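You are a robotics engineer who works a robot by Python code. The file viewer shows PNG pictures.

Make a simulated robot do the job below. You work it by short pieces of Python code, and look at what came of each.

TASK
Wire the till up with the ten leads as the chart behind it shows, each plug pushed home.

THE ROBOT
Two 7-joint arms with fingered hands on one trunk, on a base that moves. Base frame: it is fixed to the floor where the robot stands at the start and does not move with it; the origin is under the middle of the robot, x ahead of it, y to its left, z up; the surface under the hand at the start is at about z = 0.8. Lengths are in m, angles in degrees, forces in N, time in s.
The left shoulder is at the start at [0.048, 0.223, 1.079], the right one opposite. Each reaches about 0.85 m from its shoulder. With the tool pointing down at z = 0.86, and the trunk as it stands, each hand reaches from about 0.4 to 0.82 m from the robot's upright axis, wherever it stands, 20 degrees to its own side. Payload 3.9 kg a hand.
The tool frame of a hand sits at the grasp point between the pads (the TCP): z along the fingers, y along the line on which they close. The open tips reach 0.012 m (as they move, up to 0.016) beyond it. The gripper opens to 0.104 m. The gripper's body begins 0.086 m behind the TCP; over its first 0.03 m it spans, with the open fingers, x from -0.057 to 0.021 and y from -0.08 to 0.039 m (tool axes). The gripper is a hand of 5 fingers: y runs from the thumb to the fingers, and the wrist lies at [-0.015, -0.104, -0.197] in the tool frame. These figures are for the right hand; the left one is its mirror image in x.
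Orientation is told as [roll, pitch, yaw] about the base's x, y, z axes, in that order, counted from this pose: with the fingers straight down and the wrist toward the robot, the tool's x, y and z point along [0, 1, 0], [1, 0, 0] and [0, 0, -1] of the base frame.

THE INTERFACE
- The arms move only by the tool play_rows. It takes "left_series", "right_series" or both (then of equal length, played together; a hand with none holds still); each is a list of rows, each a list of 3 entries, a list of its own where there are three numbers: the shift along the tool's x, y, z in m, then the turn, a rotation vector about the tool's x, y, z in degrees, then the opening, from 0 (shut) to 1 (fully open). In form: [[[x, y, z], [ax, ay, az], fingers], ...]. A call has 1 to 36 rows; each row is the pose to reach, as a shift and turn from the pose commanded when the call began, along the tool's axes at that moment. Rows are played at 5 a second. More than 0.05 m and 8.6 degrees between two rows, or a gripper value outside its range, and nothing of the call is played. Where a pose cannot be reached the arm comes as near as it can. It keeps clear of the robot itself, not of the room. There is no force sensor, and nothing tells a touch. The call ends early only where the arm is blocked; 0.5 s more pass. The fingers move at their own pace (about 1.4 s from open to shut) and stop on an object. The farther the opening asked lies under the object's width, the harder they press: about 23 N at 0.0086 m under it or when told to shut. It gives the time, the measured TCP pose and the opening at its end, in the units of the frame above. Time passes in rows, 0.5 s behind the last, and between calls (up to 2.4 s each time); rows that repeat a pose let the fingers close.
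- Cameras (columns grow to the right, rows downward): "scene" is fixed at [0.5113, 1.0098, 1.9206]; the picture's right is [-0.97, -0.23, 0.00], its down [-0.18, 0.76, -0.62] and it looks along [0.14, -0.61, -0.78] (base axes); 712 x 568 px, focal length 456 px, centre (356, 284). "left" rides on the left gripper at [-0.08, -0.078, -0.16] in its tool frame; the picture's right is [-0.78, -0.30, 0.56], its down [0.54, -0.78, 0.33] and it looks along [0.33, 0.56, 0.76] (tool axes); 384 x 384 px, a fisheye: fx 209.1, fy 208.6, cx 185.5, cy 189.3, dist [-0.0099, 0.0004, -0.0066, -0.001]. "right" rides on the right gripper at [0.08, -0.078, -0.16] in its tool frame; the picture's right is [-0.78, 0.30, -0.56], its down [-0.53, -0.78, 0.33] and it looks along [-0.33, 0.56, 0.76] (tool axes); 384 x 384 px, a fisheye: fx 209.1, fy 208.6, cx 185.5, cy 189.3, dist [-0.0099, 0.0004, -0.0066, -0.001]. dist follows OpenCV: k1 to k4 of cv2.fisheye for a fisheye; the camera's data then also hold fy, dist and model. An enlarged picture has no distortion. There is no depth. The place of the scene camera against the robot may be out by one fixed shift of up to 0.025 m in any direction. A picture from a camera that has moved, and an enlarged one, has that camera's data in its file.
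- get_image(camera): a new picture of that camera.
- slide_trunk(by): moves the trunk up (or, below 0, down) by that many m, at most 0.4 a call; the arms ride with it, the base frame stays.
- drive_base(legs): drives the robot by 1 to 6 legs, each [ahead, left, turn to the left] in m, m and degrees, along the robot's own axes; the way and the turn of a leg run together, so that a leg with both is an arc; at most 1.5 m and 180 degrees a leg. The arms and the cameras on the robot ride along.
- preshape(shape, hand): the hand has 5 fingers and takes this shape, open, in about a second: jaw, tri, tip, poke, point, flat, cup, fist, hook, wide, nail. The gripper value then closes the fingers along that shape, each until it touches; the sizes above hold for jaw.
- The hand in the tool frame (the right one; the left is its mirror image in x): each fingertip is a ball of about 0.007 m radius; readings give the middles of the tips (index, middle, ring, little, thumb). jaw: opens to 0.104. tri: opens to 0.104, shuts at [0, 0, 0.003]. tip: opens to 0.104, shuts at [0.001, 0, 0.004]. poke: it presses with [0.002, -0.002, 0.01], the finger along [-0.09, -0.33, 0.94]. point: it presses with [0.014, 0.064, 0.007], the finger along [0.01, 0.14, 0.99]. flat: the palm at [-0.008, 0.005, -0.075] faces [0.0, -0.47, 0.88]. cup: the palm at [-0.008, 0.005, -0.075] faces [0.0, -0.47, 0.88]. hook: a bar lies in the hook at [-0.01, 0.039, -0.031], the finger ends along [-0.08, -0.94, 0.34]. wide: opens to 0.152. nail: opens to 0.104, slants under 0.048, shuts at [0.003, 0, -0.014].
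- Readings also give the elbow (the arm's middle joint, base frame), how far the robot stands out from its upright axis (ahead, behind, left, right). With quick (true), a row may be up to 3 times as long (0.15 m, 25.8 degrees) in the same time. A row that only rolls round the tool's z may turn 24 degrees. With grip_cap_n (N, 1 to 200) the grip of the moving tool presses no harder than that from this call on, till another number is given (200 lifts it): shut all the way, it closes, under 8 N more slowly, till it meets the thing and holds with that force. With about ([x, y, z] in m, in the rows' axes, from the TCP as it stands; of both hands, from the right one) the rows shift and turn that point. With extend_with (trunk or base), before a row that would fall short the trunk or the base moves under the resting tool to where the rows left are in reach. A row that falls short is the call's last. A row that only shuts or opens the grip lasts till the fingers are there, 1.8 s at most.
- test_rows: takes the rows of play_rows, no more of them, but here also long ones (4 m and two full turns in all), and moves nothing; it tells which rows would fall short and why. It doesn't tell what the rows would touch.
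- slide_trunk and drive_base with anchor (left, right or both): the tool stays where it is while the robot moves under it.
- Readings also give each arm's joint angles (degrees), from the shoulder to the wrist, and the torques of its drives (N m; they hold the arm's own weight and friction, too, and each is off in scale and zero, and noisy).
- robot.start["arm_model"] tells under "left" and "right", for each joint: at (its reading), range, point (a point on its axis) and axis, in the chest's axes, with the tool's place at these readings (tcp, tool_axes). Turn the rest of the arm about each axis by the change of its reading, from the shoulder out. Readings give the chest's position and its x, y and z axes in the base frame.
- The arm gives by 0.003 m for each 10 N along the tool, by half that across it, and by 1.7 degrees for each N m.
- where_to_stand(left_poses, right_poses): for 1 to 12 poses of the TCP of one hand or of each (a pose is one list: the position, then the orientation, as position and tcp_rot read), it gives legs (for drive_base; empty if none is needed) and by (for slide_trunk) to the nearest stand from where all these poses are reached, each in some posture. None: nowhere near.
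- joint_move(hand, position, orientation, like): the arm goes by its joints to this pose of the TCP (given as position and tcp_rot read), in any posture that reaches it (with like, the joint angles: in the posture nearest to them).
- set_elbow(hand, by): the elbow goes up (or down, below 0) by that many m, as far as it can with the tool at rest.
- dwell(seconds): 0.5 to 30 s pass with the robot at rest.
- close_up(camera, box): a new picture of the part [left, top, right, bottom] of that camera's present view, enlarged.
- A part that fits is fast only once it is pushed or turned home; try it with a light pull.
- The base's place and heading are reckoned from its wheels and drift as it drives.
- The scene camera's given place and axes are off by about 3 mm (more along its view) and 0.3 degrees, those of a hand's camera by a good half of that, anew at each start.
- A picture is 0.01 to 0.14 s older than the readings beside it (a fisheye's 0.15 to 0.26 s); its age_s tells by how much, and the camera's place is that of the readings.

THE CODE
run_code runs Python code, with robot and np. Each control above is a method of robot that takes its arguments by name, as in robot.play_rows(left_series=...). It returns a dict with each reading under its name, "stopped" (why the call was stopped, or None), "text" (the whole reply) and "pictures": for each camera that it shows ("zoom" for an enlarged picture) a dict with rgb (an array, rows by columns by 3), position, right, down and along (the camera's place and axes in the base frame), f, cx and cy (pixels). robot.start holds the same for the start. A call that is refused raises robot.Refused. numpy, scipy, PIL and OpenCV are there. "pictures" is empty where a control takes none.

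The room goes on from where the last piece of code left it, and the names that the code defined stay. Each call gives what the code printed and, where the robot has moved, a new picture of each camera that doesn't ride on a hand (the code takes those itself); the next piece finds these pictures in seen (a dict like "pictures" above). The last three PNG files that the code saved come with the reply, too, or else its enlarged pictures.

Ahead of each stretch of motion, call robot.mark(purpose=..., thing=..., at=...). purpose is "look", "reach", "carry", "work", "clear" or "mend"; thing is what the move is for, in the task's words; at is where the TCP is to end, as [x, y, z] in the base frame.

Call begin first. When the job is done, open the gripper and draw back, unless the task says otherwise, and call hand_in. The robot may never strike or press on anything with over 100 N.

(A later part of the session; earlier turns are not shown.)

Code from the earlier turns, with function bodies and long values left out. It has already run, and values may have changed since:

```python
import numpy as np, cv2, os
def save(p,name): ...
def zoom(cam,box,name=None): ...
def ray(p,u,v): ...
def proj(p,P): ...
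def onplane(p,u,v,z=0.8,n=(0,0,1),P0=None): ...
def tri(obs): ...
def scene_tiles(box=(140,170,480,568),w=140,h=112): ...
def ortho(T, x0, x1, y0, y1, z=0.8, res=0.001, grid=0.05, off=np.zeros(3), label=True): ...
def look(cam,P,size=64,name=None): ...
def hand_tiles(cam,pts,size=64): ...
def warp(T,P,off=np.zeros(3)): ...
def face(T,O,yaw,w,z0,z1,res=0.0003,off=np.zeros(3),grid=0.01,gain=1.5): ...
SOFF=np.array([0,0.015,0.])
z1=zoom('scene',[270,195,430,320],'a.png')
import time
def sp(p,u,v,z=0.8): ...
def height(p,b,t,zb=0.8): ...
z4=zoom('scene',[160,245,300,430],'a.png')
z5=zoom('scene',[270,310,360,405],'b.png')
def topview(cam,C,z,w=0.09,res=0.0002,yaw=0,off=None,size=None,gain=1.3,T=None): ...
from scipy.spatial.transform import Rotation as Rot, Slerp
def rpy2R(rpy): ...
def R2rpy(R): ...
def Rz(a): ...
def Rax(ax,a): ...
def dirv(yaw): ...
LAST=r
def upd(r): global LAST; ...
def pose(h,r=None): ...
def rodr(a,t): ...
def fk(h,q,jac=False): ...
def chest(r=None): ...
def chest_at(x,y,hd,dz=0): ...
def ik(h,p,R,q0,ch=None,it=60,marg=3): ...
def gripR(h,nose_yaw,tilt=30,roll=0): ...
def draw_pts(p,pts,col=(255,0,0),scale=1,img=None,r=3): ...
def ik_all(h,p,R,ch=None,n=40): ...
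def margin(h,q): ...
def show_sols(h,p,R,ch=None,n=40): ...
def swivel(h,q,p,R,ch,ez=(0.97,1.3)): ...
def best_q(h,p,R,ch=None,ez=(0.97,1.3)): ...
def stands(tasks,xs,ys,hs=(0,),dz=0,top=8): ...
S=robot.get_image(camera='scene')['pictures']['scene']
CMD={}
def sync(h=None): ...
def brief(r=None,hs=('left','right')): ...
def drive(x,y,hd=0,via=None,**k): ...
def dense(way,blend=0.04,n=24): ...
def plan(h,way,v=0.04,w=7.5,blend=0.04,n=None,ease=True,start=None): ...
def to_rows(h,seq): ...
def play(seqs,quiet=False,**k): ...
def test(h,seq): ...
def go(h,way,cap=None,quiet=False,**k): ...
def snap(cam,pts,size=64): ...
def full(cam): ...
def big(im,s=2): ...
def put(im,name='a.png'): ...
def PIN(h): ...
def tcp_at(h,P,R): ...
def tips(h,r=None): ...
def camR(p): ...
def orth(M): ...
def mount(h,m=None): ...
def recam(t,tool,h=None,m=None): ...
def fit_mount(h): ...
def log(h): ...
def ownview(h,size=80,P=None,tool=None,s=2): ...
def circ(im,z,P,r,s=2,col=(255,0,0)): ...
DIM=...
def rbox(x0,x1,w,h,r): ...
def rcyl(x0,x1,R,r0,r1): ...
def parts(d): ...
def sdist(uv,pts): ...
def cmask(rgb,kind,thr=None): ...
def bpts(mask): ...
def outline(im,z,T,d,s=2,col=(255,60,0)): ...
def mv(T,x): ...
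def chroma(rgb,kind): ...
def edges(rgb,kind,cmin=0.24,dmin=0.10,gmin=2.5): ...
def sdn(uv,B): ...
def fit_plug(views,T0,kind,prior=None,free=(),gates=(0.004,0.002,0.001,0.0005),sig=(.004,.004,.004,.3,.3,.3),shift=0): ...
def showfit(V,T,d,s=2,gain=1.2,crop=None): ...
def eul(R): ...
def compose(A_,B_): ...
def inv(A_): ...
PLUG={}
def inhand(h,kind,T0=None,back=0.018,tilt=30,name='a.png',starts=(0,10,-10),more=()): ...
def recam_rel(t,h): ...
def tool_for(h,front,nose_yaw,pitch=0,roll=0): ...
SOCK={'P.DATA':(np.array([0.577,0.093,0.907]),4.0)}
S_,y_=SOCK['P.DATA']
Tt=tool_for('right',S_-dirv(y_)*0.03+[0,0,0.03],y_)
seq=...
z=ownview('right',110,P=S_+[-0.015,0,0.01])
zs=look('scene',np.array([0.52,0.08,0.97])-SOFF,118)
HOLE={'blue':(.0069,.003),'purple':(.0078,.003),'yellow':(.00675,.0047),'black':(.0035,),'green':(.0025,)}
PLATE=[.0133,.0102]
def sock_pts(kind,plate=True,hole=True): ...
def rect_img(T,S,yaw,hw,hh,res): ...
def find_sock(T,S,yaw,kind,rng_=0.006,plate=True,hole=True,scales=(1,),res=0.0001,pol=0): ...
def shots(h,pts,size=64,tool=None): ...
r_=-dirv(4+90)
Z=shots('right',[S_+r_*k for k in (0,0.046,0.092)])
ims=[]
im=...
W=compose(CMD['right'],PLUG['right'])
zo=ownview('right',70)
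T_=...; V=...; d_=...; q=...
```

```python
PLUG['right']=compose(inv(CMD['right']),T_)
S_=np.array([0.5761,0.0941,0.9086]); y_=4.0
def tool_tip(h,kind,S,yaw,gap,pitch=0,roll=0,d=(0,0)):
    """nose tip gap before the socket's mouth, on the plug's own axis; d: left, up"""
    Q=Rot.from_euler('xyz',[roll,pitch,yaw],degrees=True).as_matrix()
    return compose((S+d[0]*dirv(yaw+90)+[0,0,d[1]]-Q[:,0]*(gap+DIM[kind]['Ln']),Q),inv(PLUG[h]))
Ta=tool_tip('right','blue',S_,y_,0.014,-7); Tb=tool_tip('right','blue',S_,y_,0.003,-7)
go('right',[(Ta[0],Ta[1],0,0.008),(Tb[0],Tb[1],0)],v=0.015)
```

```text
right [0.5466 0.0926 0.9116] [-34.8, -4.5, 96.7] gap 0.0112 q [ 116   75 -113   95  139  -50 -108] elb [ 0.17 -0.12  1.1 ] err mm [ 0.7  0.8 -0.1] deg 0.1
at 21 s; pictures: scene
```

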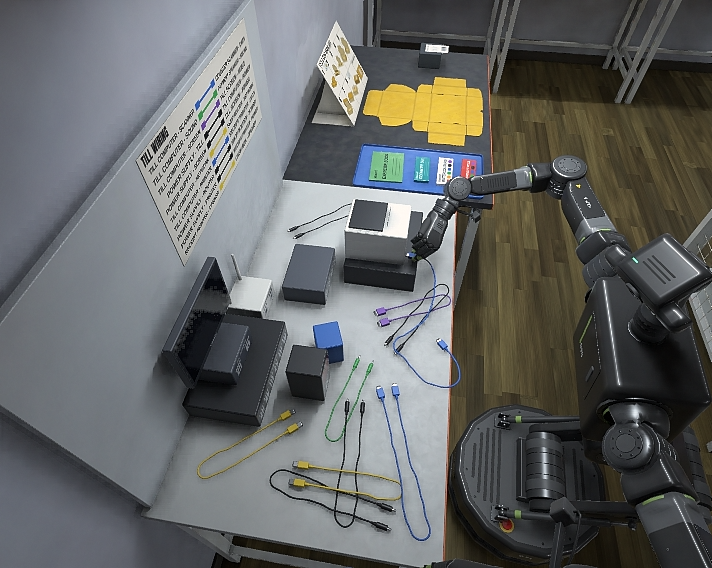

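```python
log('right')
def sceneview(P,size=118):
    z=look('scene',np.array(P)-SOFF,size); z['position']=z['position']+SOFF; return z
def draw_sock(im,z,S,yaw,kind,s,col=(0,255,0)):
    P,N,K=sock_pts(kind); X=S-P[:,:1]*dirv(yaw+90)+P[:,1:]*np.array([0,0,1.])
    for u,v in (proj(z,X)+.5)*s-.5: cv2.circle(im,(int(round(u)),int(round(v))),0,col,1)
Z=shots('right',[S_+r_*k for k in (0,0.045,0.09)])
for k,kind in zip((0.045,0.09),('black','yellow')):
    X,q,im=find_sock(Z,S_+r_*k,4,kind,scales=np.arange(0.97,1.031,0.005)); print(kind,X,q,(X-r_*k-S_)*1000)
W=compose(CMD['right'],PLUG['right']); zo=ownview('right',70); zs=sceneview(S_+[-0.02,0,0.03])
T_,d_,V,q=fit_plug([(zo,edges(zo['rgb'],'blue')),(zs,edges(zs['rgb'],'blue'))],W,'blue',shift=0.003,sig=(.001,.001,.001,.1,.1,.1))
print(T_[0],eul(T_[1]),q,'tip-sock',(T_[0]+T_[1][:,0]*0.008-S_)*1000); put(showfit(V,T_,d_,crop=560),'b.png')
put(np.clip(zs['rgb']*1.3,0,255),'a.png')
```

```text
black [0.5792 0.0492 0.9094] (0.19, 1.005) [0.  0.  0.8]
yellow [0.5824 0.0041 0.9094] (0.249, 1.005) [ 0.014  -0.1995  0.8   ]
[0.565  0.0931 0.9074] [ 2.1 -7.6  3.6] (415, 0.18, array([-1.6,  0.3])) tip-sock [-3.1386 -0.4718 -0.155 ]
at 21 s; pictures: b.png, a.png
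```

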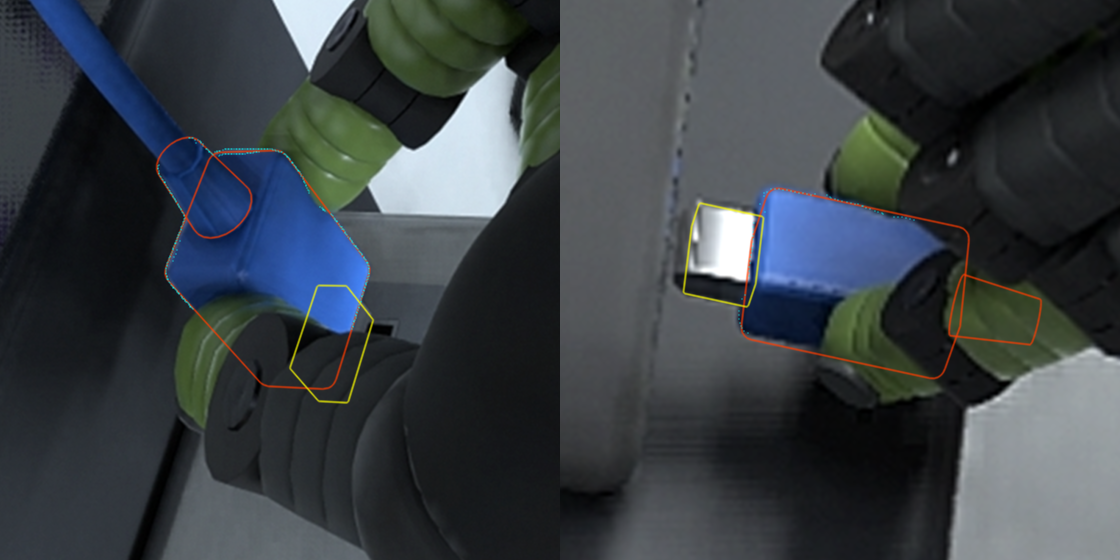

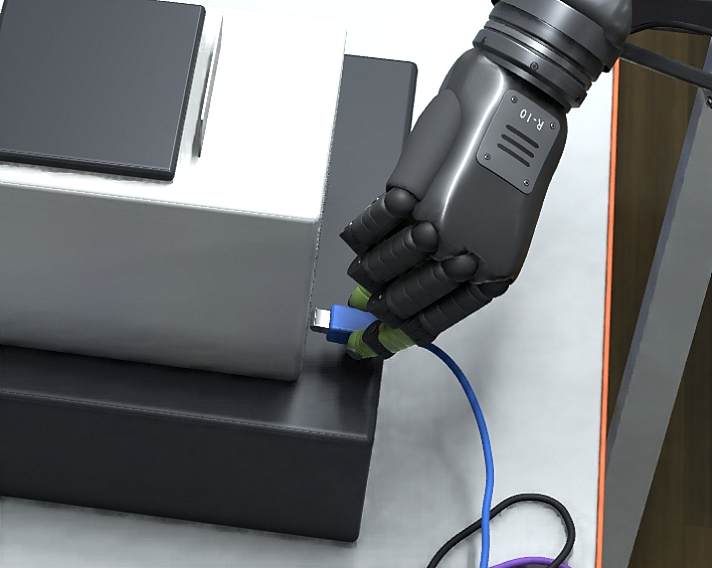

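```python
robot.mark(purpose='work',thing='blue lead plug into receipt printer DATA',at=[0.558,0.093,0.913])
tq0=np.array(LAST['right_joint torques'])
Ta=tool_tip('right','blue',S_,y_,0.001,-7,d=(0.0003,0.0006)); Tb=tool_tip('right','blue',S_,y_,-0.0095,-7,d=(0.0003,0.0002))
r=go('right',[(Ta[0],Ta[1],0,0.001),(Tb[0],Tb[1],0)],v=0.003)
def force(h,tq0,r=None):
    r=r or LAST; P,Q,pts,J=fk(h,r[h+'_joint angles'],True); c,A_=chest(r); dt=np.array(r[h+'_joint torques'])-tq0
    w=1/np.array([.3,.3,.2,.15,.1,.1,.05]); F=np.linalg.lstsq(J[:3].T*w[:,None],dt*w,rcond=None)[0]; return (A_@F).round(1)
print('push',force('right',tq0),np.array(r['right_fingertips'])[[0,4]])
```

```text
right [0.5522 0.0922 0.9142] [-34.4, -4.7, 96.7] gap 0.0095 q [ 115   74 -113   93  140  -50 -108] elb [ 0.18 -0.11  1.11] err mm [-6.1 -0.8  0.8] deg 0.5
push [10.8  0.7 -1.9] [[ 0.0018  0.0131  0.0051]
 [ 0.0035 -0.0136  0.0012]]
at 23 s; pictures: scene
```

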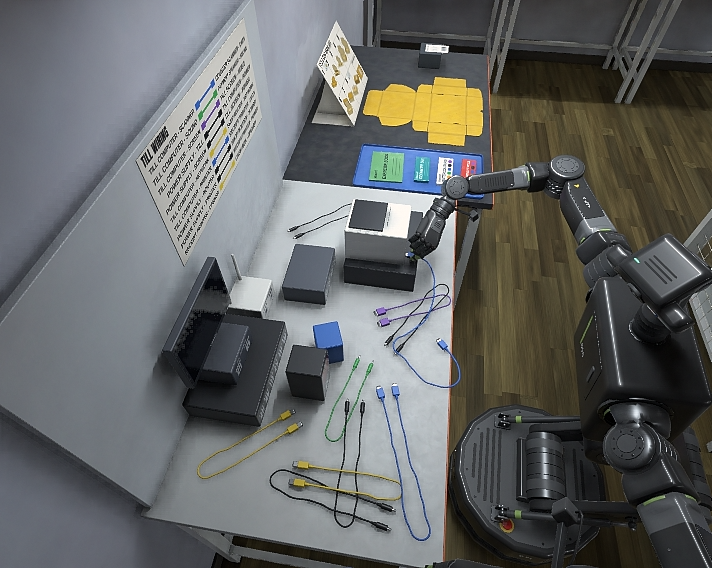

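```python
zs2=sceneview(S_+[-0.02,0,0.03]); zo=ownview('right',70)
put(np.clip(zs2['rgb']*1.3,0,255),'a.png')
def crop(z,P,w=0.07,n=560,gain=1.3):
    ss=n/(w*z['f']/((P-z['position'])@z['along'])); im=np.clip(big(z['rgb'],ss)*gain,0,255).astype(np.uint8)
    return cv2.getRectSubPix(im,(n,n),tuple(float(a) for a in (proj(z,P)+.5)*ss))
put(np.hstack([crop(zo,S_+[-0.01,0,0],gain=2),crop(zs2,S_+[-0.01,0,0])]),'b.png')
Z=shots('right',[S_+r_*k for k in (0.045,0.09)])
for k,kind in zip((0.045,0.09),('black','yellow')):
    X,q,im=find_sock(Z,S_+r_*k,4,kind,scales=np.arange(0.97,1.031,0.005)); print(kind,X,q,(X-r_*k-S_)*1000)
```

```text
black [0.5794 0.0473 0.9113] (0.188, 0.97) [ 0.1325 -1.8954  2.7   ]
yellow [0.5824 0.0038 0.9113] (0.239, 0.97) [ 0.0349 -0.4988  2.7   ]
at 23 s; pictures: a.png, b.png
```

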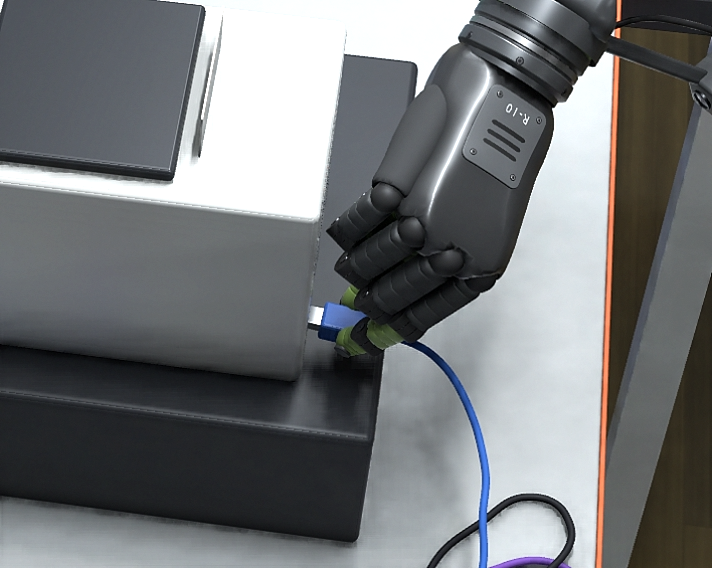

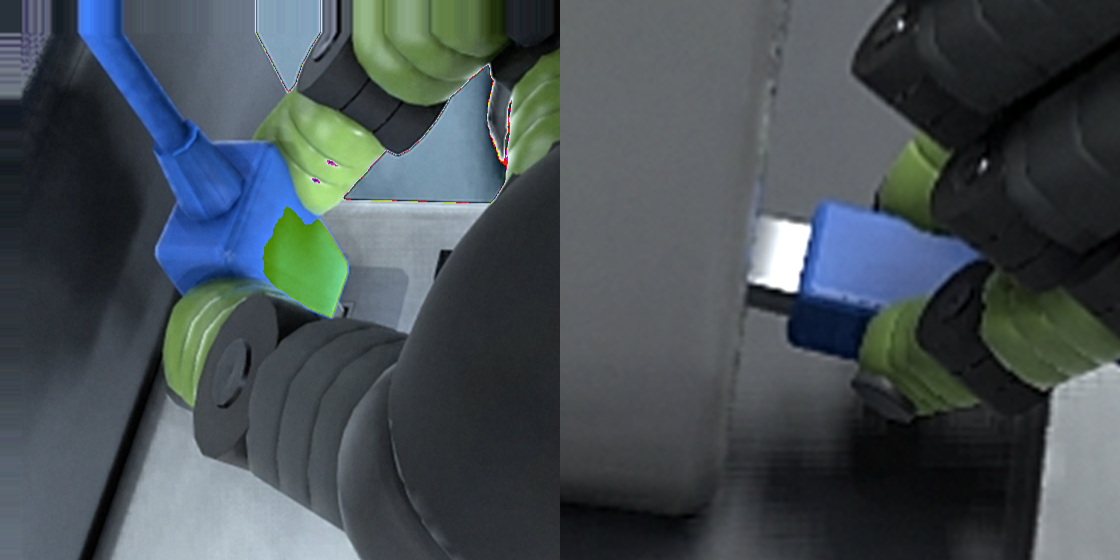

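```python
print(tq0,LAST['right_joint torques'])
def crop(z,P,w=0.07,n=560,gain=1.3,draw=None):
    ss=n/(w*z['f']/((P-z['position'])@z['along'])); im=np.clip(big(z['rgb'],ss)*float(gain),0,255).astype(np.uint8)
    if draw: draw(im,ss)
    return cv2.getRectSubPix(im,(n,n),tuple(float(round(a)) for a in (proj(z,P)+.5)*ss))
tool=pose('right')
Z=shots('right',[S_+r_*k for k in (0,0.045,0.09)],tool=tool)
for k,kind in zip((0.045,0.09),('black','yellow')):
    X,q,im=find_sock(Z,S_+r_*k,4,kind,scales=np.arange(0.97,1.031,0.005)); print(kind,X,q,(X-r_*k-S_)*1000)
Xs=X-r_*k
zo=ownview('right',64,tool=tool); W=compose(tool,PLUG['right']); W=(W[0]-dirv(4)*0.002,W[1])
T_,d_,V,q=fit_plug([(zo,edges(zo['rgb'],'blue')),(zs2,edges(zs2['rgb'],'blue'))],W,'blue',shift=0.003,sig=(.002,.001,.001,.1,.1,.1))
print(T_[0],eul(T_[1]),q,'tip-sock',(T_[0]+T_[1][:,0]*0.008-Xs)*1000)
put(np.hstack([crop(zo,Xs,0.035,gain=2),crop(zo,Xs,0.035,gain=2,draw=lambda im,s:(outline(im,zo,T_,d_,s),draw_sock(im,zo,Xs,4,'blue',s)))]))
put(showfit(V,T_,d_,crop=560),'b.png')
```

```text
[11.71 -3.68  8.65 -0.18  0.55  0.36 -0.01] [12.31, -4.46, 9.7, -2.21, 0.16, 2.41, -0.46]
black [0.5793 0.0487 0.9087] (0.187, 1.005) [ 0.0349 -0.4988  0.1   ]
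yellow [0.5824 0.0036 0.9085] (0.244, 1.005) [ 0.0488 -0.6983 -0.1   ]
[0.569  0.0932 0.9088] [ 1.9 -5.5 -0.3] (435, 0.18, array([-2.1,  0.6])) tip-sock [ 0.7789 -0.2535  1.0522]
at 23 s; pictures: a.png, b.png
```

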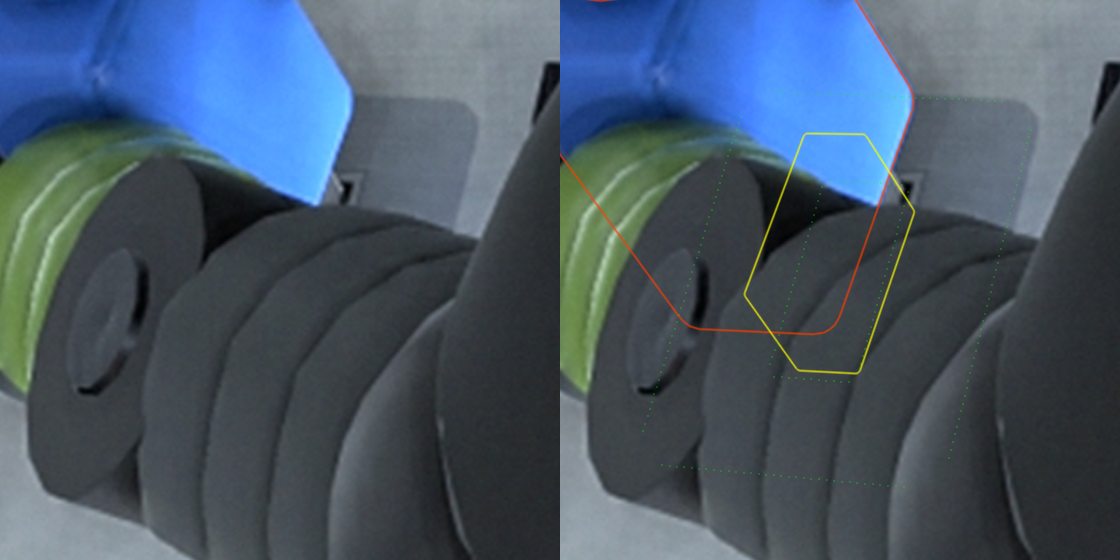

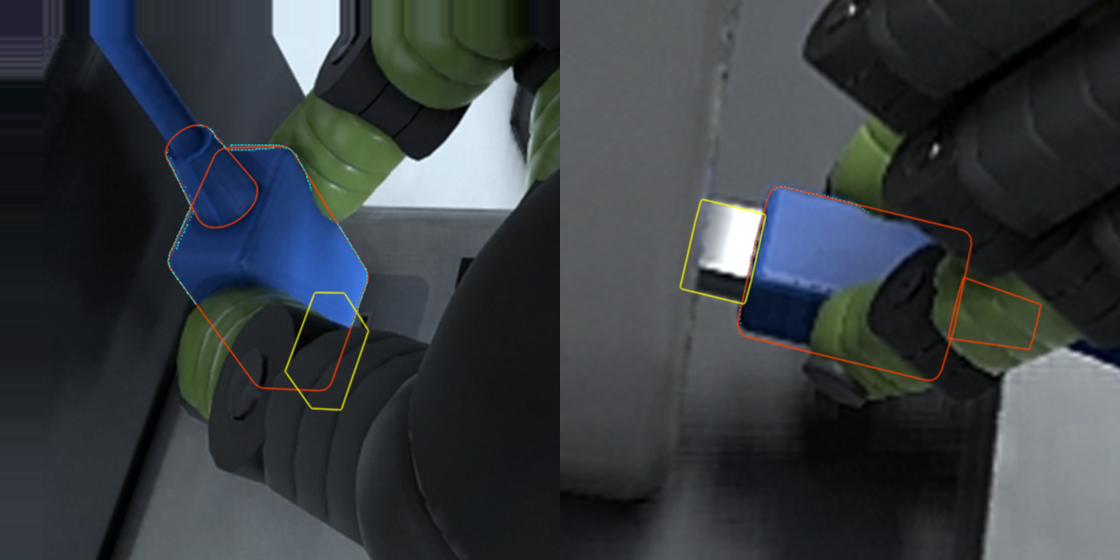

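```python
Tb=tool_tip('right','blue',S_,y_+3,-0.0095,-5,d=(0.0001,-0.0012))
r=go('right',[(Tb[0],Tb[1],0)],v=0.001,w=1.5)
print('push',force('right',tq0),np.array(r['right_fingertips'])[[0,4]])
zs2=sceneview(S_+[-0.02,0,0.03]); zo=ownview('right',64,tool=pose('right'))
put(np.hstack([crop(zo,S_+[-0.01,0,0],0.06,gain=2),crop(zs2,S_+[-0.01,0,0])]),'b.png')
```

```text
right [0.5526 0.0919 0.9144] [-32.6, -4.7, 99.3] gap 0.0096 q [ 114   72 -112   90  142  -55 -110] elb [ 0.19 -0.11  1.11] err mm [-6.   0.1  1.8] deg 0.3
push [10.7  0.4 -2.1] [[ 0.0004  0.0132  0.0043]
 [ 0.0035 -0.0136  0.0012]]
at 24 s; pictures: scene, b.png
```

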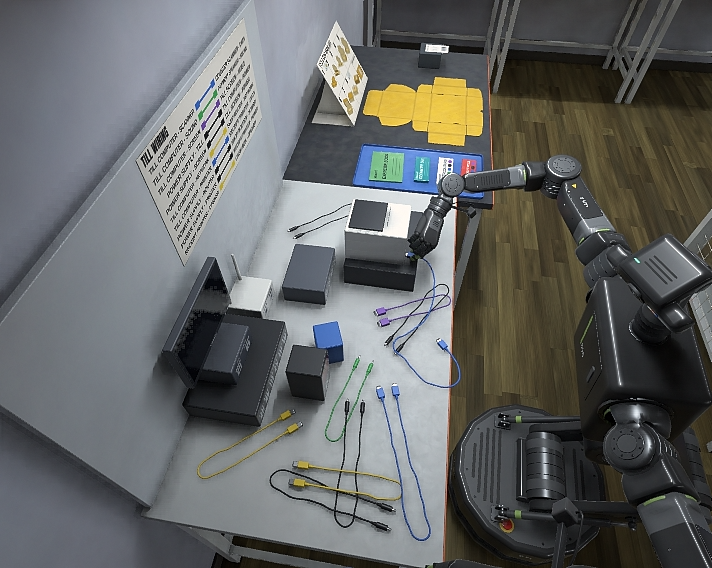

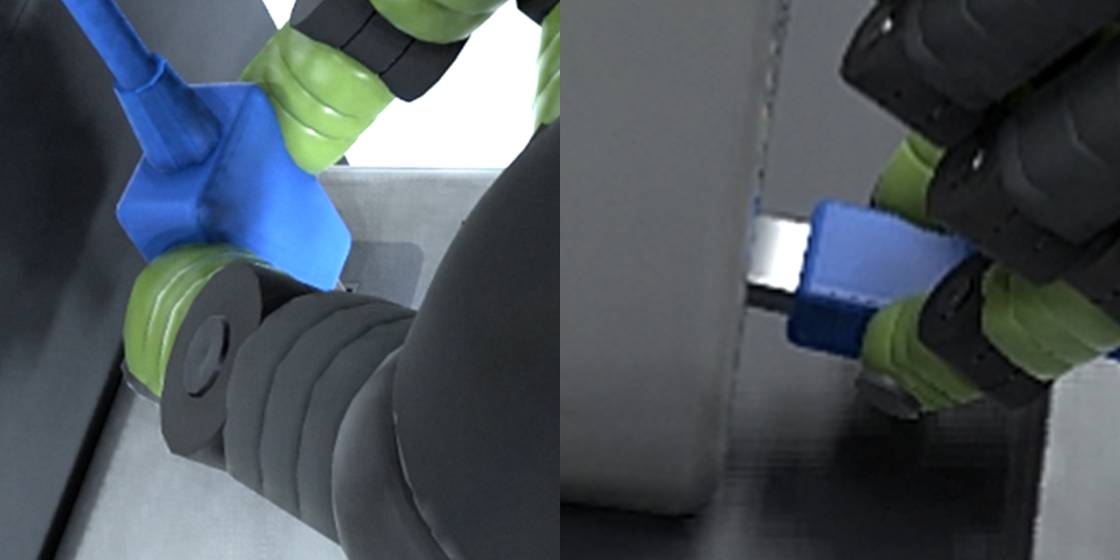

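```python
Tb=(CMD['right'][0]+dirv(y_)*0.005+[0,0,0.0005],CMD['right'][1])
r=go('right',[(Tb[0],Tb[1],0)],v=0.002,w=1.5)
print('push',force('right',tq0),np.array(r['right_fingertips'])[[0,4]])
zs2=sceneview(S_+[-0.02,0,0.03]); zo=ownview('right',64,tool=pose('right'))
put(np.hstack([crop(zo,S_+[-0.01,0,0],0.06,gain=2),crop(zs2,S_+[-0.01,0,0])]),'b.png')
```

```text
right [0.5579 0.0935 0.9148] [-32.5, -4.7, 99.6] gap 0.0094 q [ 114   71 -112   89  142  -55 -110] elb [ 0.19 -0.11  1.11] err mm [-5.7  1.3  1.7] deg 0.4
push [12.1 -1.7 -1.4] [[ 0.0004  0.0132  0.0043]
 [ 0.0035 -0.0136  0.0012]]
at 25 s; pictures: scene, b.png
```

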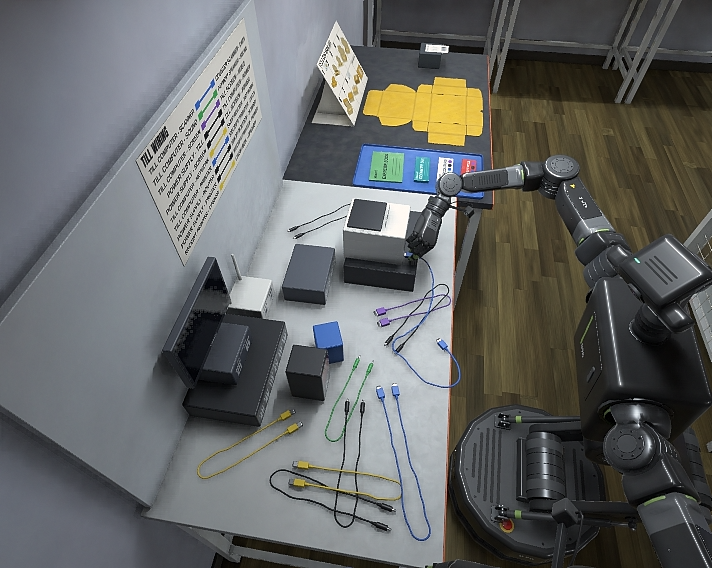

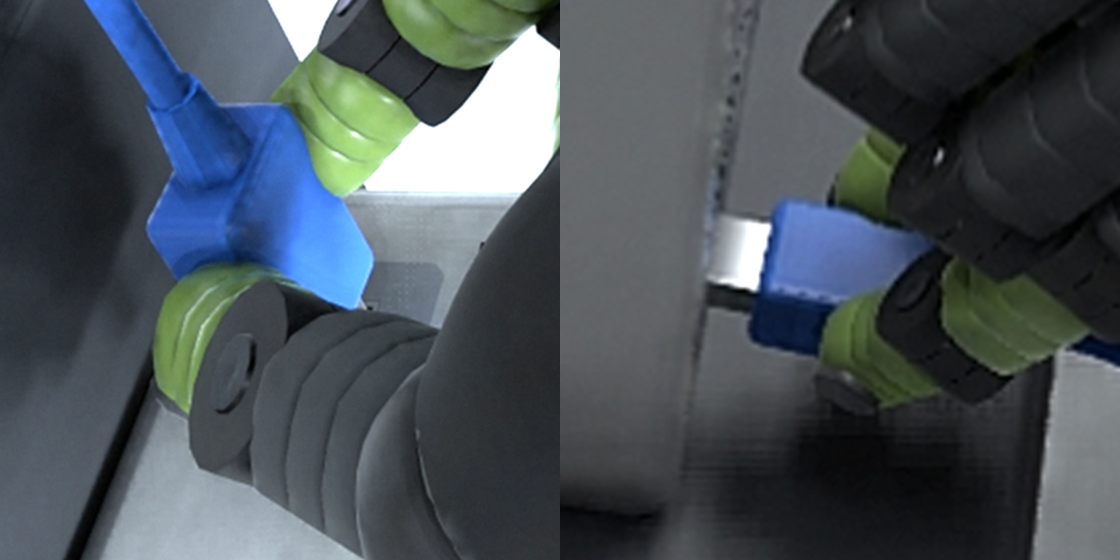

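```python
robot.mark(purpose='mend',thing='blue lead plug into receipt printer DATA',at=[0.552,0.093,0.913])
S_=S_+dirv(4)*0.005+[0,0.0005,0]
Tb=tool_tip('right','blue',S_,y_,0.003,-1,roll=-1)
Ta=(CMD['right'][0]-dirv(4)*0.011,CMD['right'][1])
r=go('right',[(Ta[0],Ta[1],0,0.003),(Tb[0],Tb[1],0)],v=0.005,w=2.5)
print('push',force('right',tq0),np.array(r['right_fingertips'])[[0,4]])
```

```text
right [0.5534 0.091  0.9147] [-28.8, -4.0, 95.8] gap 0.0083 q [ 119   71 -116   91  139  -55 -102] elb [ 0.19 -0.11  1.12] err mm [ 2.  -1.8 -0.1] deg 0.5
push [-4.3  3.5  0.5] [[ 0.0013  0.0105  0.0057]
 [-0.0019 -0.0152  0.0025]]
at 27 s; pictures: scene
```

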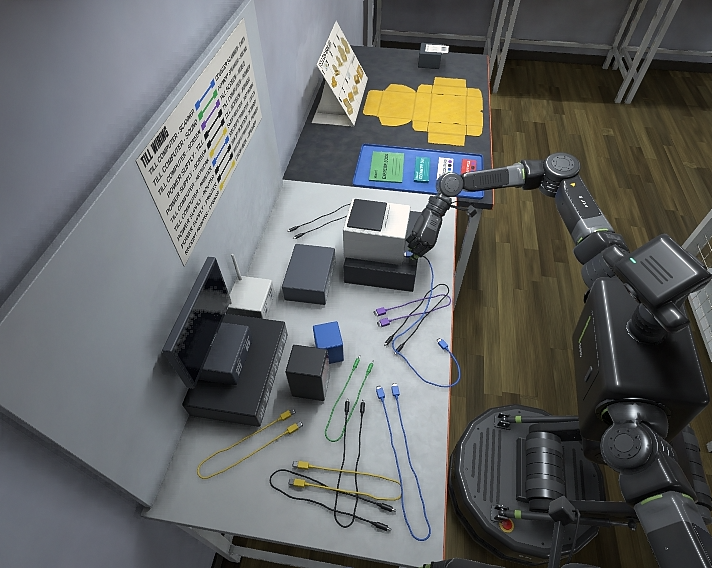

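```python
Z=shots('right',[S_+r_*k for k in (0,0.045,0.09)])
XX=[]
for k,kind in zip((0.045,0.09),('black','yellow')):
    X,q,im=find_sock(Z,S_+r_*k,4,kind,scales=np.arange(0.97,1.031,0.0025)); print(kind,X,q,(X-r_*k-S_)*1000); XX.append(X)
W=compose(CMD['right'],PLUG['right']); zo=ownview('right',64); zs=sceneview(S_+[-0.02,0,0.03])
T_,d_,V,q=fit_plug([(zo,edges(zo['rgb'],'blue')),(zs,edges(zs['rgb'],'blue'))],W,'blue',shift=0.003,sig=(.002,.001,.001,.1,.1,.1))
print(T_[0],eul(T_[1]),q,'tip-sock',(T_[0]+T_[1][:,0]*0.008-S_)*1000); put(showfit(V,T_,d_,crop=560),'b.png')
Xs=XX[0]-r_*0.045
put(np.hstack([crop(zo,Xs,0.035,gain=2),crop(zo,Xs,0.035,gain=2,draw=lambda im,s:(outline(im,zo,T_,d_,s),draw_sock(im,zo,Xs,4,'blue',s)))]))
zs=sceneview((0.66,0.05,0.95),130); put(zs['rgb'],'c.png')
```

```text
black [0.584  0.0535 0.9076] (0.189, 1.025) [-0.2372  3.3917 -1.    ]
yellow [0.5872 0.0076 0.9071] (0.253, 1.027) [-0.1674  2.3942 -1.5   ]
[0.5709 0.0951 0.9101] [-4.6 -2.2 11.5] (370, 0.16, array([ 0. , -0.4])) tip-sock [-2.3573  1.702   1.8382]
at 27 s; pictures: b.png, a.png, c.png
```

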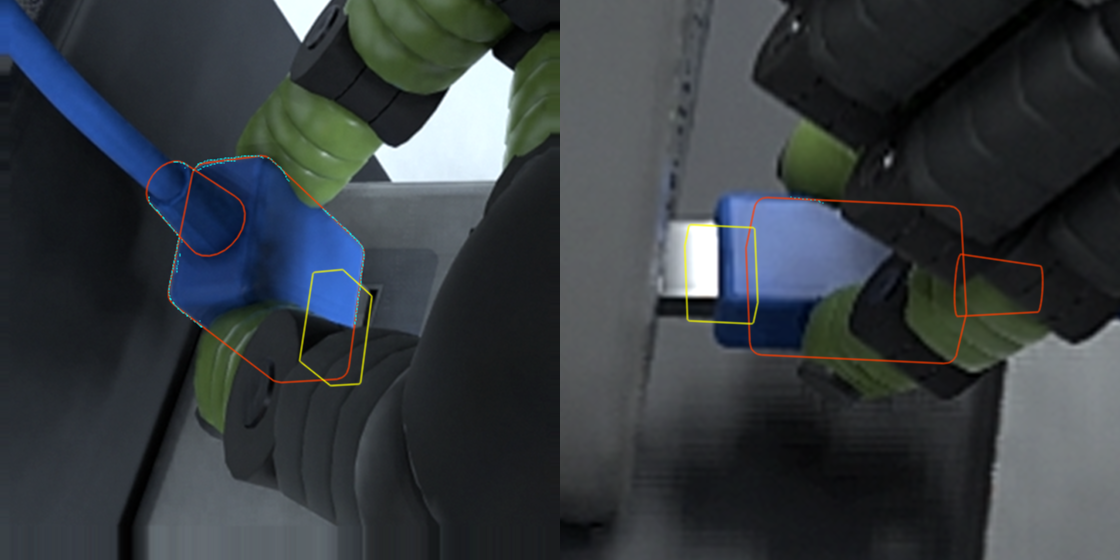

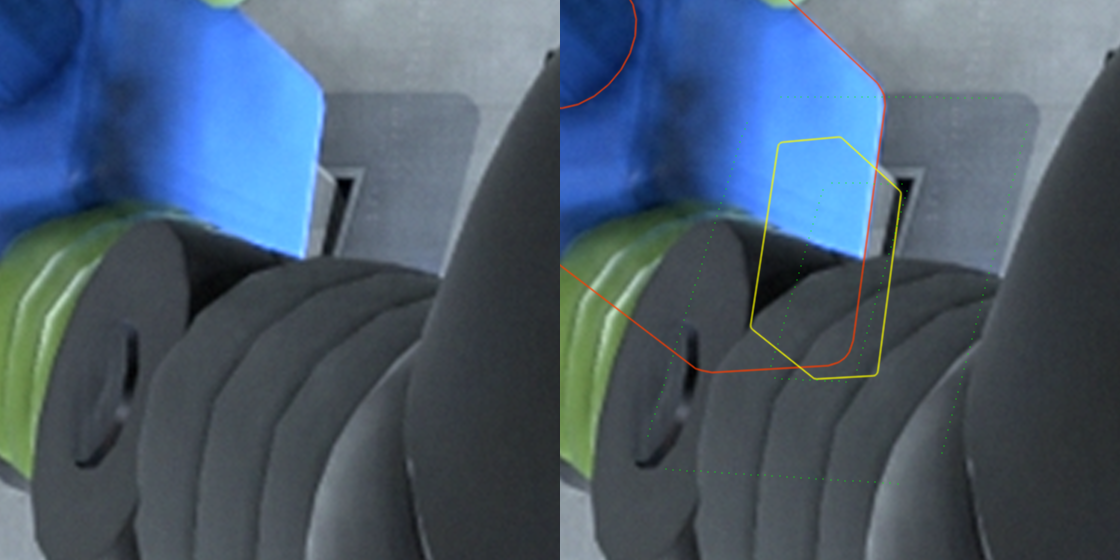

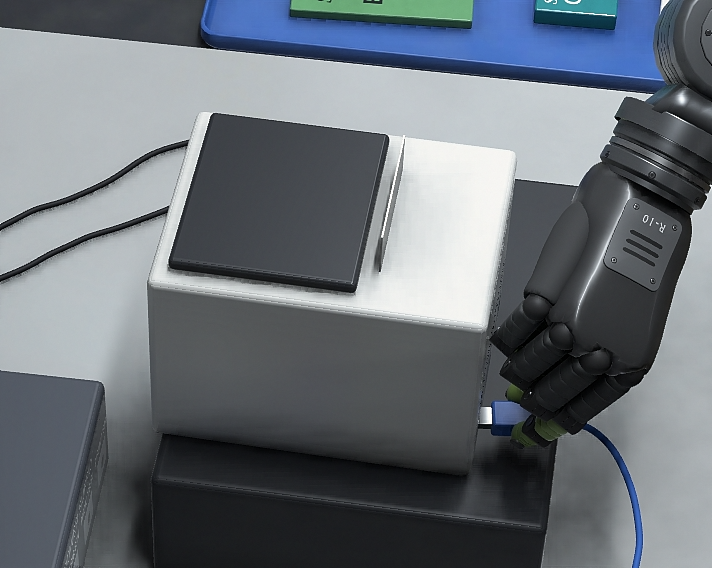

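```python
for n,b,t in [('comp FL',(448,557),(438,527)),('comp BL',(228,520),(211,490))]: print(n,*height(z4,b,t))
print('comp top FR',sp(z4,526,235,z=0.87))
print('scr base',*height(z4,(376,429),(364,395),0.87), sp(z4,413,248,z=0.935))
print('panel bl',sp(z4,249,437,z=0.935),sp(z4,228,438,z=0.935),'br',sp(z4,358,172,z=0.935)); print(height(z4,(249,437),(168,325),0.935)); print(sp(z4,312,38,z=1.11))
print('router top',sp(z4,452,204,z=0.865),sp(z4,486,106,z=0.865),sp(z4,372,95,z=0.865),'ant',height(z4,(387,106),(364,29),0.865),sp(z4,357,179,z=0.865))
for n,b,t in [('scan FL',(413,545),(393,400)),('scan BL',(220,517),(179,366)),('spk FL',(528,304),(524,207))]: print(n,*height(z5,b,t))
print('scan top',sp(z5,432,233,z=0.912),sp(z5,226,206,z=0.912),'spk top',sp(z5,491,67,z=0.875),sp(z5,342,94,z=0.875))
print('wall',sp(S,281,181),sp(S,151,505))
print('paper',height(z1,(519,152),(523,140),1.0))
```

```text
comp FL [0.846  0.6553 0.8   ] [0.8444 0.6539 0.8596]
comp BL [1.036  0.6672 0.8   ] [1.0345 0.665  0.8559]
comp top FR [0.8622 0.3817 0.87  ]
scr base [0.9204 0.5907 0.87  ] [0.9187 0.5891 0.9268] [0.9288 0.4555 0.935 ]
panel bl [0.9869 0.6458 0.935 ] [1.0022 0.6502 0.935 ] br [1.0051 0.3918 0.935 ]
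(array([0.9869, 0.6458, 0.935 ]), array([0.9907, 0.6506, 1.1095]))
[1.0033 0.3912 1.11  ]
router top [0.9413 0.3614 0.865 ] [0.9503 0.2439 0.865 ] [1.0638 0.2561 0.865 ] ant (array([1.0441, 0.2658, 0.865 ]), array([1.0433, 0.2652, 0.9757])) [1.0378 0.3547 0.865 ]
scan FL [0.7057 0.5532 0.8   ] [0.7062 0.5534 0.9365]
scan BL [0.7919 0.5599 0.8   ] [0.7928 0.5604 0.9406]
spk FL [0.6857 0.4266 0.8   ] [0.6856 0.4266 0.8865]
scan top [0.7163 0.4626 0.912 ] [0.8058 0.4699 0.912 ] spk top [0.7207 0.3509 0.875 ] [0.7833 0.3808 0.875 ]
wall [ 1.1103 -0.2746  0.8   ] [1.0218 0.8838 0.8   ]
paper (array([0.6396, 0.088 , 1.    ]), array([0.6377, 0.0877, 1.0109]))
at 27 s; pictures: none, as the robot has not moved
```

```python
# boxes: front-left corner (x,y), yaw, depth, width, z0, z1
BOX={'table':((0.362,0.86),4,0.75,1.2,0.76,0.80),'comp':((0.8455,0.656),4,0.192,0.278,0.8,0.868),'scrbase':((0.920,0.591),4,0.1,0.138,0.868,0.936),
 'panel':((0.986,0.652),4,0.018,0.264,0.93,1.112),'router':((0.941,0.362),4.5,0.115,0.12,0.8,0.865),'ant1':((1.033,0.36),4,0.01,0.01,0.86,0.98),'ant2':((1.039,0.271),4,0.01,0.01,0.86,0.98),
 'psu':((0.7865,0.2535),4.7,0.128,0.177,0.8,0.869),'cash':((0.534,0.1425),3.6,0.219,0.274,0.8,0.886),'printer':((0.581,0.1155),3.2,0.178,0.14,0.886,1.004),'paper':((0.64,0.09),3.2,0.006,0.08,1.0,1.02),
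 'scanner':((0.705,0.554),4,0.087,0.073,0.8,0.94),'speaker':((0.685,0.427),25,0.067,0.069,0.8,0.888),'wall':((1.024,0.885),4.3,0.03,1.2,0.8,1.7)}
def box_d(P,b):
    (x,y),yw,dp,wd,z0,z1=b; L=(P-[x,y,0])@Rz(yw); q=np.abs(L-[dp/2,-wd/2,(z0+z1)/2])-[dp/2,wd/2,(z1-z0)/2]
    return np.linalg.norm(np.maximum(q,0),axis=-1)+np.minimum(q.max(-1),0)
def chain(pts,rs,n=4):
    o=[]
    for a,b,r0,r1 in zip(pts,pts[1:],rs,rs[1:]):
        for t in np.linspace(0,1,n): o.append(np.r_[np.array(a)*(1-t)+np.array(b)*t,r0*(1-t)+r1*t])
    return o
def hand_spheres(h,gap=0.015,shape='tip'):
    g=gap/2; S=[];N=[]
    def add(n,o): S.extend(o); N.extend([n]*len(o))
    add('index',chain([(0.001,g+.007,.004),(0.004,g*.8+.021,-.012),(0.008,g*.5+.033,-.035),(0.013,.027,-.076)],[.007,.0085,.009,.011]))
    add('thumb',chain([(0,-g-.007,.003),(0,-g*.85-.019,-.016),(0,-g*.55-.031,-.047),(0,-.043,-.095)],[.007,.0095,.013,.019]))
    if shape=='tip':
        add('middle',chain([(-.008,.027,-.078),(-.009,.030,-.034),(-.009,.006,-.027),(-.009,-.004,-.047)],[.011,.009,.0085,.007]))
        add('ring',chain([(-.027,.025,-.081),(-.027,.027,-.040),(-.026,.003,-.035),(-.0255,-.007,-.055)],[.011,.009,.0085,.007]))
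        add('little',chain([(-.045,.02,-.087),(-.046,.021,-.049),(-.041,0,-.044),(-.036,-.008,-.061)],[.010,.009,.008,.007]))
    else:
        add('middle',chain([(-.011,g+.007,.004),(-.010,g*.8+.021,-.012),(-.009,g*.5+.033,-.035),(-.008,.027,-.078)],[.007,.0085,.009,.011]))
        add('ring',chain([(-.028,g+.008,0),(-.028,g*.8+.021,-.016),(-.028,g*.5+.032,-.04),(-.027,.025,-.081)],[.007,.0085,.009,.011]))
        add('little',chain([(-.043,g+.008,-.015),(-.044,g*.8+.02,-.03),(-.045,g*.5+.028,-.05),(-.045,.02,-.087)],[.007,.008,.009,.010]))
    for x in (0.007,-0.015,-0.042): add('palm',chain([(x,.018,-.085),(x*.7-.004,-.04,-.125)],[.016,.022]))
    add('wrist',chain([(-.015,-.055,-.135),(-.015,-.075,-.16),(-.015,-.104,-.197)],[.036,.04,.055],3))
    add('cam',chain([(0.02,-.075,-.158),(0.06,-.08,-.163)],[.012,.012],3)+[np.array([0.086,-.087,-.172,.024])])
    S=np.array(S)
    if h=='left': S[:,0]*=-1
    return S,np.array(N)
def body(h,T,gap=0.015,shape='tip',pts=None):
    S,N=hand_spheres(h,gap,shape); S=np.c_[T[0]+S[:,:3]@T[1].T,S[:,3]]
    if pts is not None:
        a=chain([pts[1],pts[3],T[0]+T[1]@np.array([-.015 if h=='right' else .015,-.104,-.197])],[.06,.062,.055],7)
        S=np.r_[S,a]; N=np.r_[N,['arm']*len(a)]
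    return S,N
def clear(h,T,gap=0.015,shape='tip',pts=None,skip=(),top=3,other=None):
    S,N=body(h,T,gap,shape,pts); o=[]
    for k,b in BOX.items():
        if k in skip: continue
        d=box_d(S[:,:3],b)-S[:,3]; i=d.argmin(); o.append((round(float(d[i])*1000,1),k,str(N[i])))
    if other is not None:
        d=np.linalg.norm(S[:,None,:3]-other[0][None,:,:3],axis=2)-S[:,None,3]-other[0][None,:,3]; i,j=np.unravel_index(d.argmin(),d.shape); o.append((round(float(d[i,j])*1000,1),'other '+str(other[1][j]),str(N[i])))
    o.sort(); return o[:top]
def armpts(h,r=None):
    r=r or LAST; c,A_=chest(r); return fk(h,r[h+'_joint angles'])[2]@A_.T+c
def bodynow(h,gap=0.015): return body(h,pose(h),gap,LAST[h+'_shape'],armpts(h))
zs=sceneview((0.52,0.06,0.98),130); im=np.clip(zs['rgb']*1.5,0,255).astype(np.uint8); zs['position']=zs['position']-[0.0018,0,0]
for s_ in bodynow('right')[0]: circ(im,zs,s_[:3],s_[3],1)
put(im); print(clear('right',pose('right'),pts=armpts('right')))
def los(c,P,sph,skip=()):
    X=c+(P-c)*np.linspace(0.03,0.97,60)[:,None]
    d=min(box_d(X,b).min() for k,b in BOX.items() if k not in skip)
    if len(sph): d=min(d,(np.linalg.norm(X[:,None]-sph[None,:,:3],axis=2)-sph[None,:,3]).min())
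    return d
def find_view(h,P,dirs,dist,ch=None,other=None,gap=0.0,shape='tip',n=400,near=None,skip=(),seed=0,top=4,minclear=25):
    """poses of hand h whose camera sees P from the directions dirs (unit, from P)"""
    rg=np.random.default_rng(seed); c,Q=mount(h); out=[]; near=near or pose(h); q0=np.array(LAST[h+'_joint angles'])
    own=hand_spheres(h,gap,shape); own=own[0][own[1]!='cam']
    for k in range(n):
        d=np.array(dirs[rg.integers(len(dirs))],float); d/=np.linalg.norm(d); D=rg.uniform(*dist); C=P+d*D
        a,b=rg.uniform(-0.6,0.6,2); v=Q@np.array([a,b,1]); v/=np.linalg.norm(v)
        X=c+v*np.linspace(0.03,0.3,25)[:,None]
        if (np.linalg.norm(X[:,None]-own[None,:,:3],axis=2)-own[None,:,3]).min()<0.022: continue
        R=Rot.from_rotvec(rg.normal(0,0.5,3)).as_matrix()@near[1]; w=R@v; ax=np.cross(w,-d); R=Rot.from_rotvec(ax/np.linalg.norm(ax)*np.arccos(np.clip(w@-d,-1,1))).as_matrix()@R
        T=(C-R@c,R)
        if clear(h,T,gap,shape,other=other,top=1)[0][0]<minclear: continue
        q,e,pts=ik(h,T[0],R,q0,ch)
        if e>1e-3 or q[5]>-5: continue
        cl=clear(h,T,gap,shape,pts,other=other,top=1)[0]
        if cl[0]<minclear: continue
        ang=np.degrees(Rot.from_matrix(R@near[1].T).magnitude())
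        out.append((ang*0.5+100*D+60*np.linalg.norm(T[0]-near[0])-min(margin(h,q),25)+20*np.hypot(a,b),T,q,cl,ang,D))
    out.sort(key=lambda o:o[0])
    for o in out[:top]: print(round(o[0]),o[1][0].round(3),R2rpy(o[1][1]).round(),np.round(o[2]),o[3],'turn',round(o[4]),'D',round(o[5],2))
    return out
def sdir(yaw,beta,el,side=1):
    """direction from a socket: beta out of the face plane, el up, side +1 from the left"""
    b,e=np.radians([beta,el]); return np.cos(e)*(side*np.cos(b)*dirv(yaw+90)-np.sin(b)*dirv(yaw))+np.array([0,0,np.sin(e)])
RB=bodynow('right')
for b_ in (15,25,35):
    print(b_,[round(los(S_+sdir(4,b_,e)*0.3,S_,RB[0],skip=('printer',))*1000) for e in (10,20,30,40,50)])
VV=find_view('left',S_,[sdir(4,b,e) for b in (22,28) for e in (25,32,40)],(0.27,0.4),other=RB)
```

```text
[(4.0, 'printer', 'little'), (18.1, 'cash', 'thumb'), (67.1, 'paper', 'little')]
15 [16, 16, 17, 18, 14]
25 [12, 13, 14, 15, 9]
35 [8, 9, 10, 8, 5]
at 27 s; pictures: a.png
```

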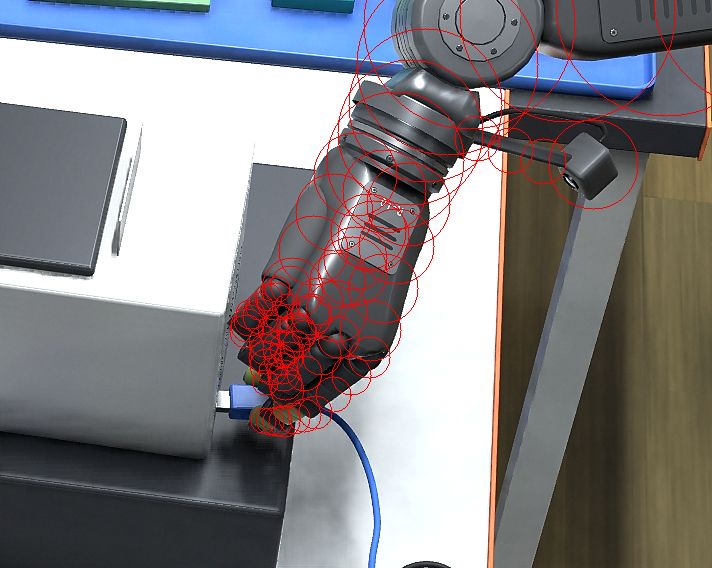

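```python
t=time.time()
VV=find_view('left',S_,[sdir(4,b,e) for b in (18,25,32) for e in (30,38,46)],(0.27,0.45),other=RB,n=3000,near=(np.array([0.5,0.35,1.05]),rpy2R([0,0,-50])),top=6)
print(time.time()-t,len(VV))
```

```text
68 [0.458 0.211 1.072] [  9. -47. -97.] [ 77.   8. -54.  95.  93. -40. -26.] (111.3, 'table', 'arm') turn 63 D 0.41
69 [0.472 0.185 1.064] [  21.  -44. -108.] [ 78.   4. -55.  88.  96. -42. -41.] (93.8, 'other palm', 'index') turn 68 D 0.38
76 [0.508 0.249 1.121] [  32.  -51. -109.] [ 78.  13. -51.  94.  99. -35. -42.] (123.6, 'table', 'arm') turn 71 D 0.42
78 [0.536 0.415 0.967] [-22.  -9. -28.] [-59. 144.  68. 108.  83. -30.  59.] (135.5, 'scanner', 'little') turn 31 D 0.44
86 [0.494 0.16  1.06 ] [  47.  -23. -136.] [ 83.  -5. -53.  74. 102. -55. -79.] (65.5, 'other palm', 'thumb') turn 89 D 0.33
89 [0.435 0.21  1.103] [  56.   -4. -135.] [ 92.   6. -57. 100.  85. -56. -61.] (147.8, 'other palm', 'index') turn 97 D 0.42
74.87130069732666 6
at 27 s; pictures: none, as the robot has not moved
```

```python
Tb=(CMD['right'][0]+dirv(y_)*0.0055+[0,-0.0005,0],CMD['right'][1])
r=go('right',[(Tb[0],Tb[1],0)],v=0.003,w=1.5)
print('push',force('right',tq0),np.array(r['right_fingertips'])[[0,4]])
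```

```text
right [0.5546 0.0933 0.9161] [-28.6, -4.0, 96.1] gap 0.0095 q [ 118   70 -115   90  140  -55 -103] elb [ 0.19 -0.11  1.11] err mm [-2.3  0.6  1.3] deg 0.4
push [ 3.2 -0.1 -0.4] [[ 0.0009  0.0125  0.0044]
 [ 0.0008 -0.0143  0.0032]]
at 28 s; pictures: scene
```

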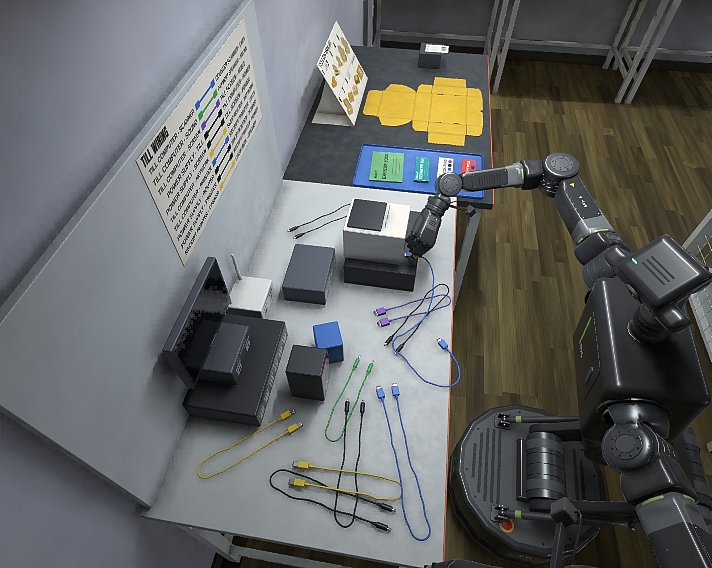

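```python
tool=pose('right')
Z=shots('right',[S_+r_*k for k in (0,0.045,0.09)],tool=tool)
XX=[]
for k,kind in zip((0.045,0.09),('black','yellow')):
    X,q,im=find_sock(Z,S_+r_*k,3.2,kind,scales=np.arange(0.97,1.031,0.0025)); print(kind,X,q,(X-r_*k-S_)*1000); XX.append(X)
Xs=XX[0]-r_*0.045
zo=ownview('right',64,tool=tool); zs=sceneview(S_+[-0.02,0,0.03]); zs['position']=zs['position']-[0.0018,0,0]
W=(Xs-dirv(4)*0.007,Rz(4))
T_,d_,V,q=fit_plug([(zo,edges(zo['rgb'],'blue')),(zs,edges(zs['rgb'],'blue'))],W,'blue',shift=0.002,sig=(.002,.001,.001,.1,.1,.1))
print(T_[0],eul(T_[1]),q,'tip-sock',(T_[0]+T_[1][:,0]*0.008-Xs)*1000); put(showfit(V,T_,d_,crop=560),'b.png')
put(np.hstack([crop(zo,Xs,0.035,gain=2),crop(zo,Xs,0.035,gain=2,draw=lambda im,s:(outline(im,zo,T_,d_,s),draw_sock(im,zo,Xs,4,'blue',s)))]))
```

```text
black [0.5842 0.0511 0.9084] (0.194, 1.017) [-0.0558  0.9984 -0.2   ]
yellow [0.5873 0.0056 0.9075] (0.25, 1.027) [-0.0223  0.3994 -1.1   ]
[0.5739 0.0952 0.9096] [ 1.3 -1.8  5.9] (439, 0.19, array([0.5, 0.2])) tip-sock [0.7936 0.0652 1.4223]
at 28 s; pictures: b.png, a.png
```

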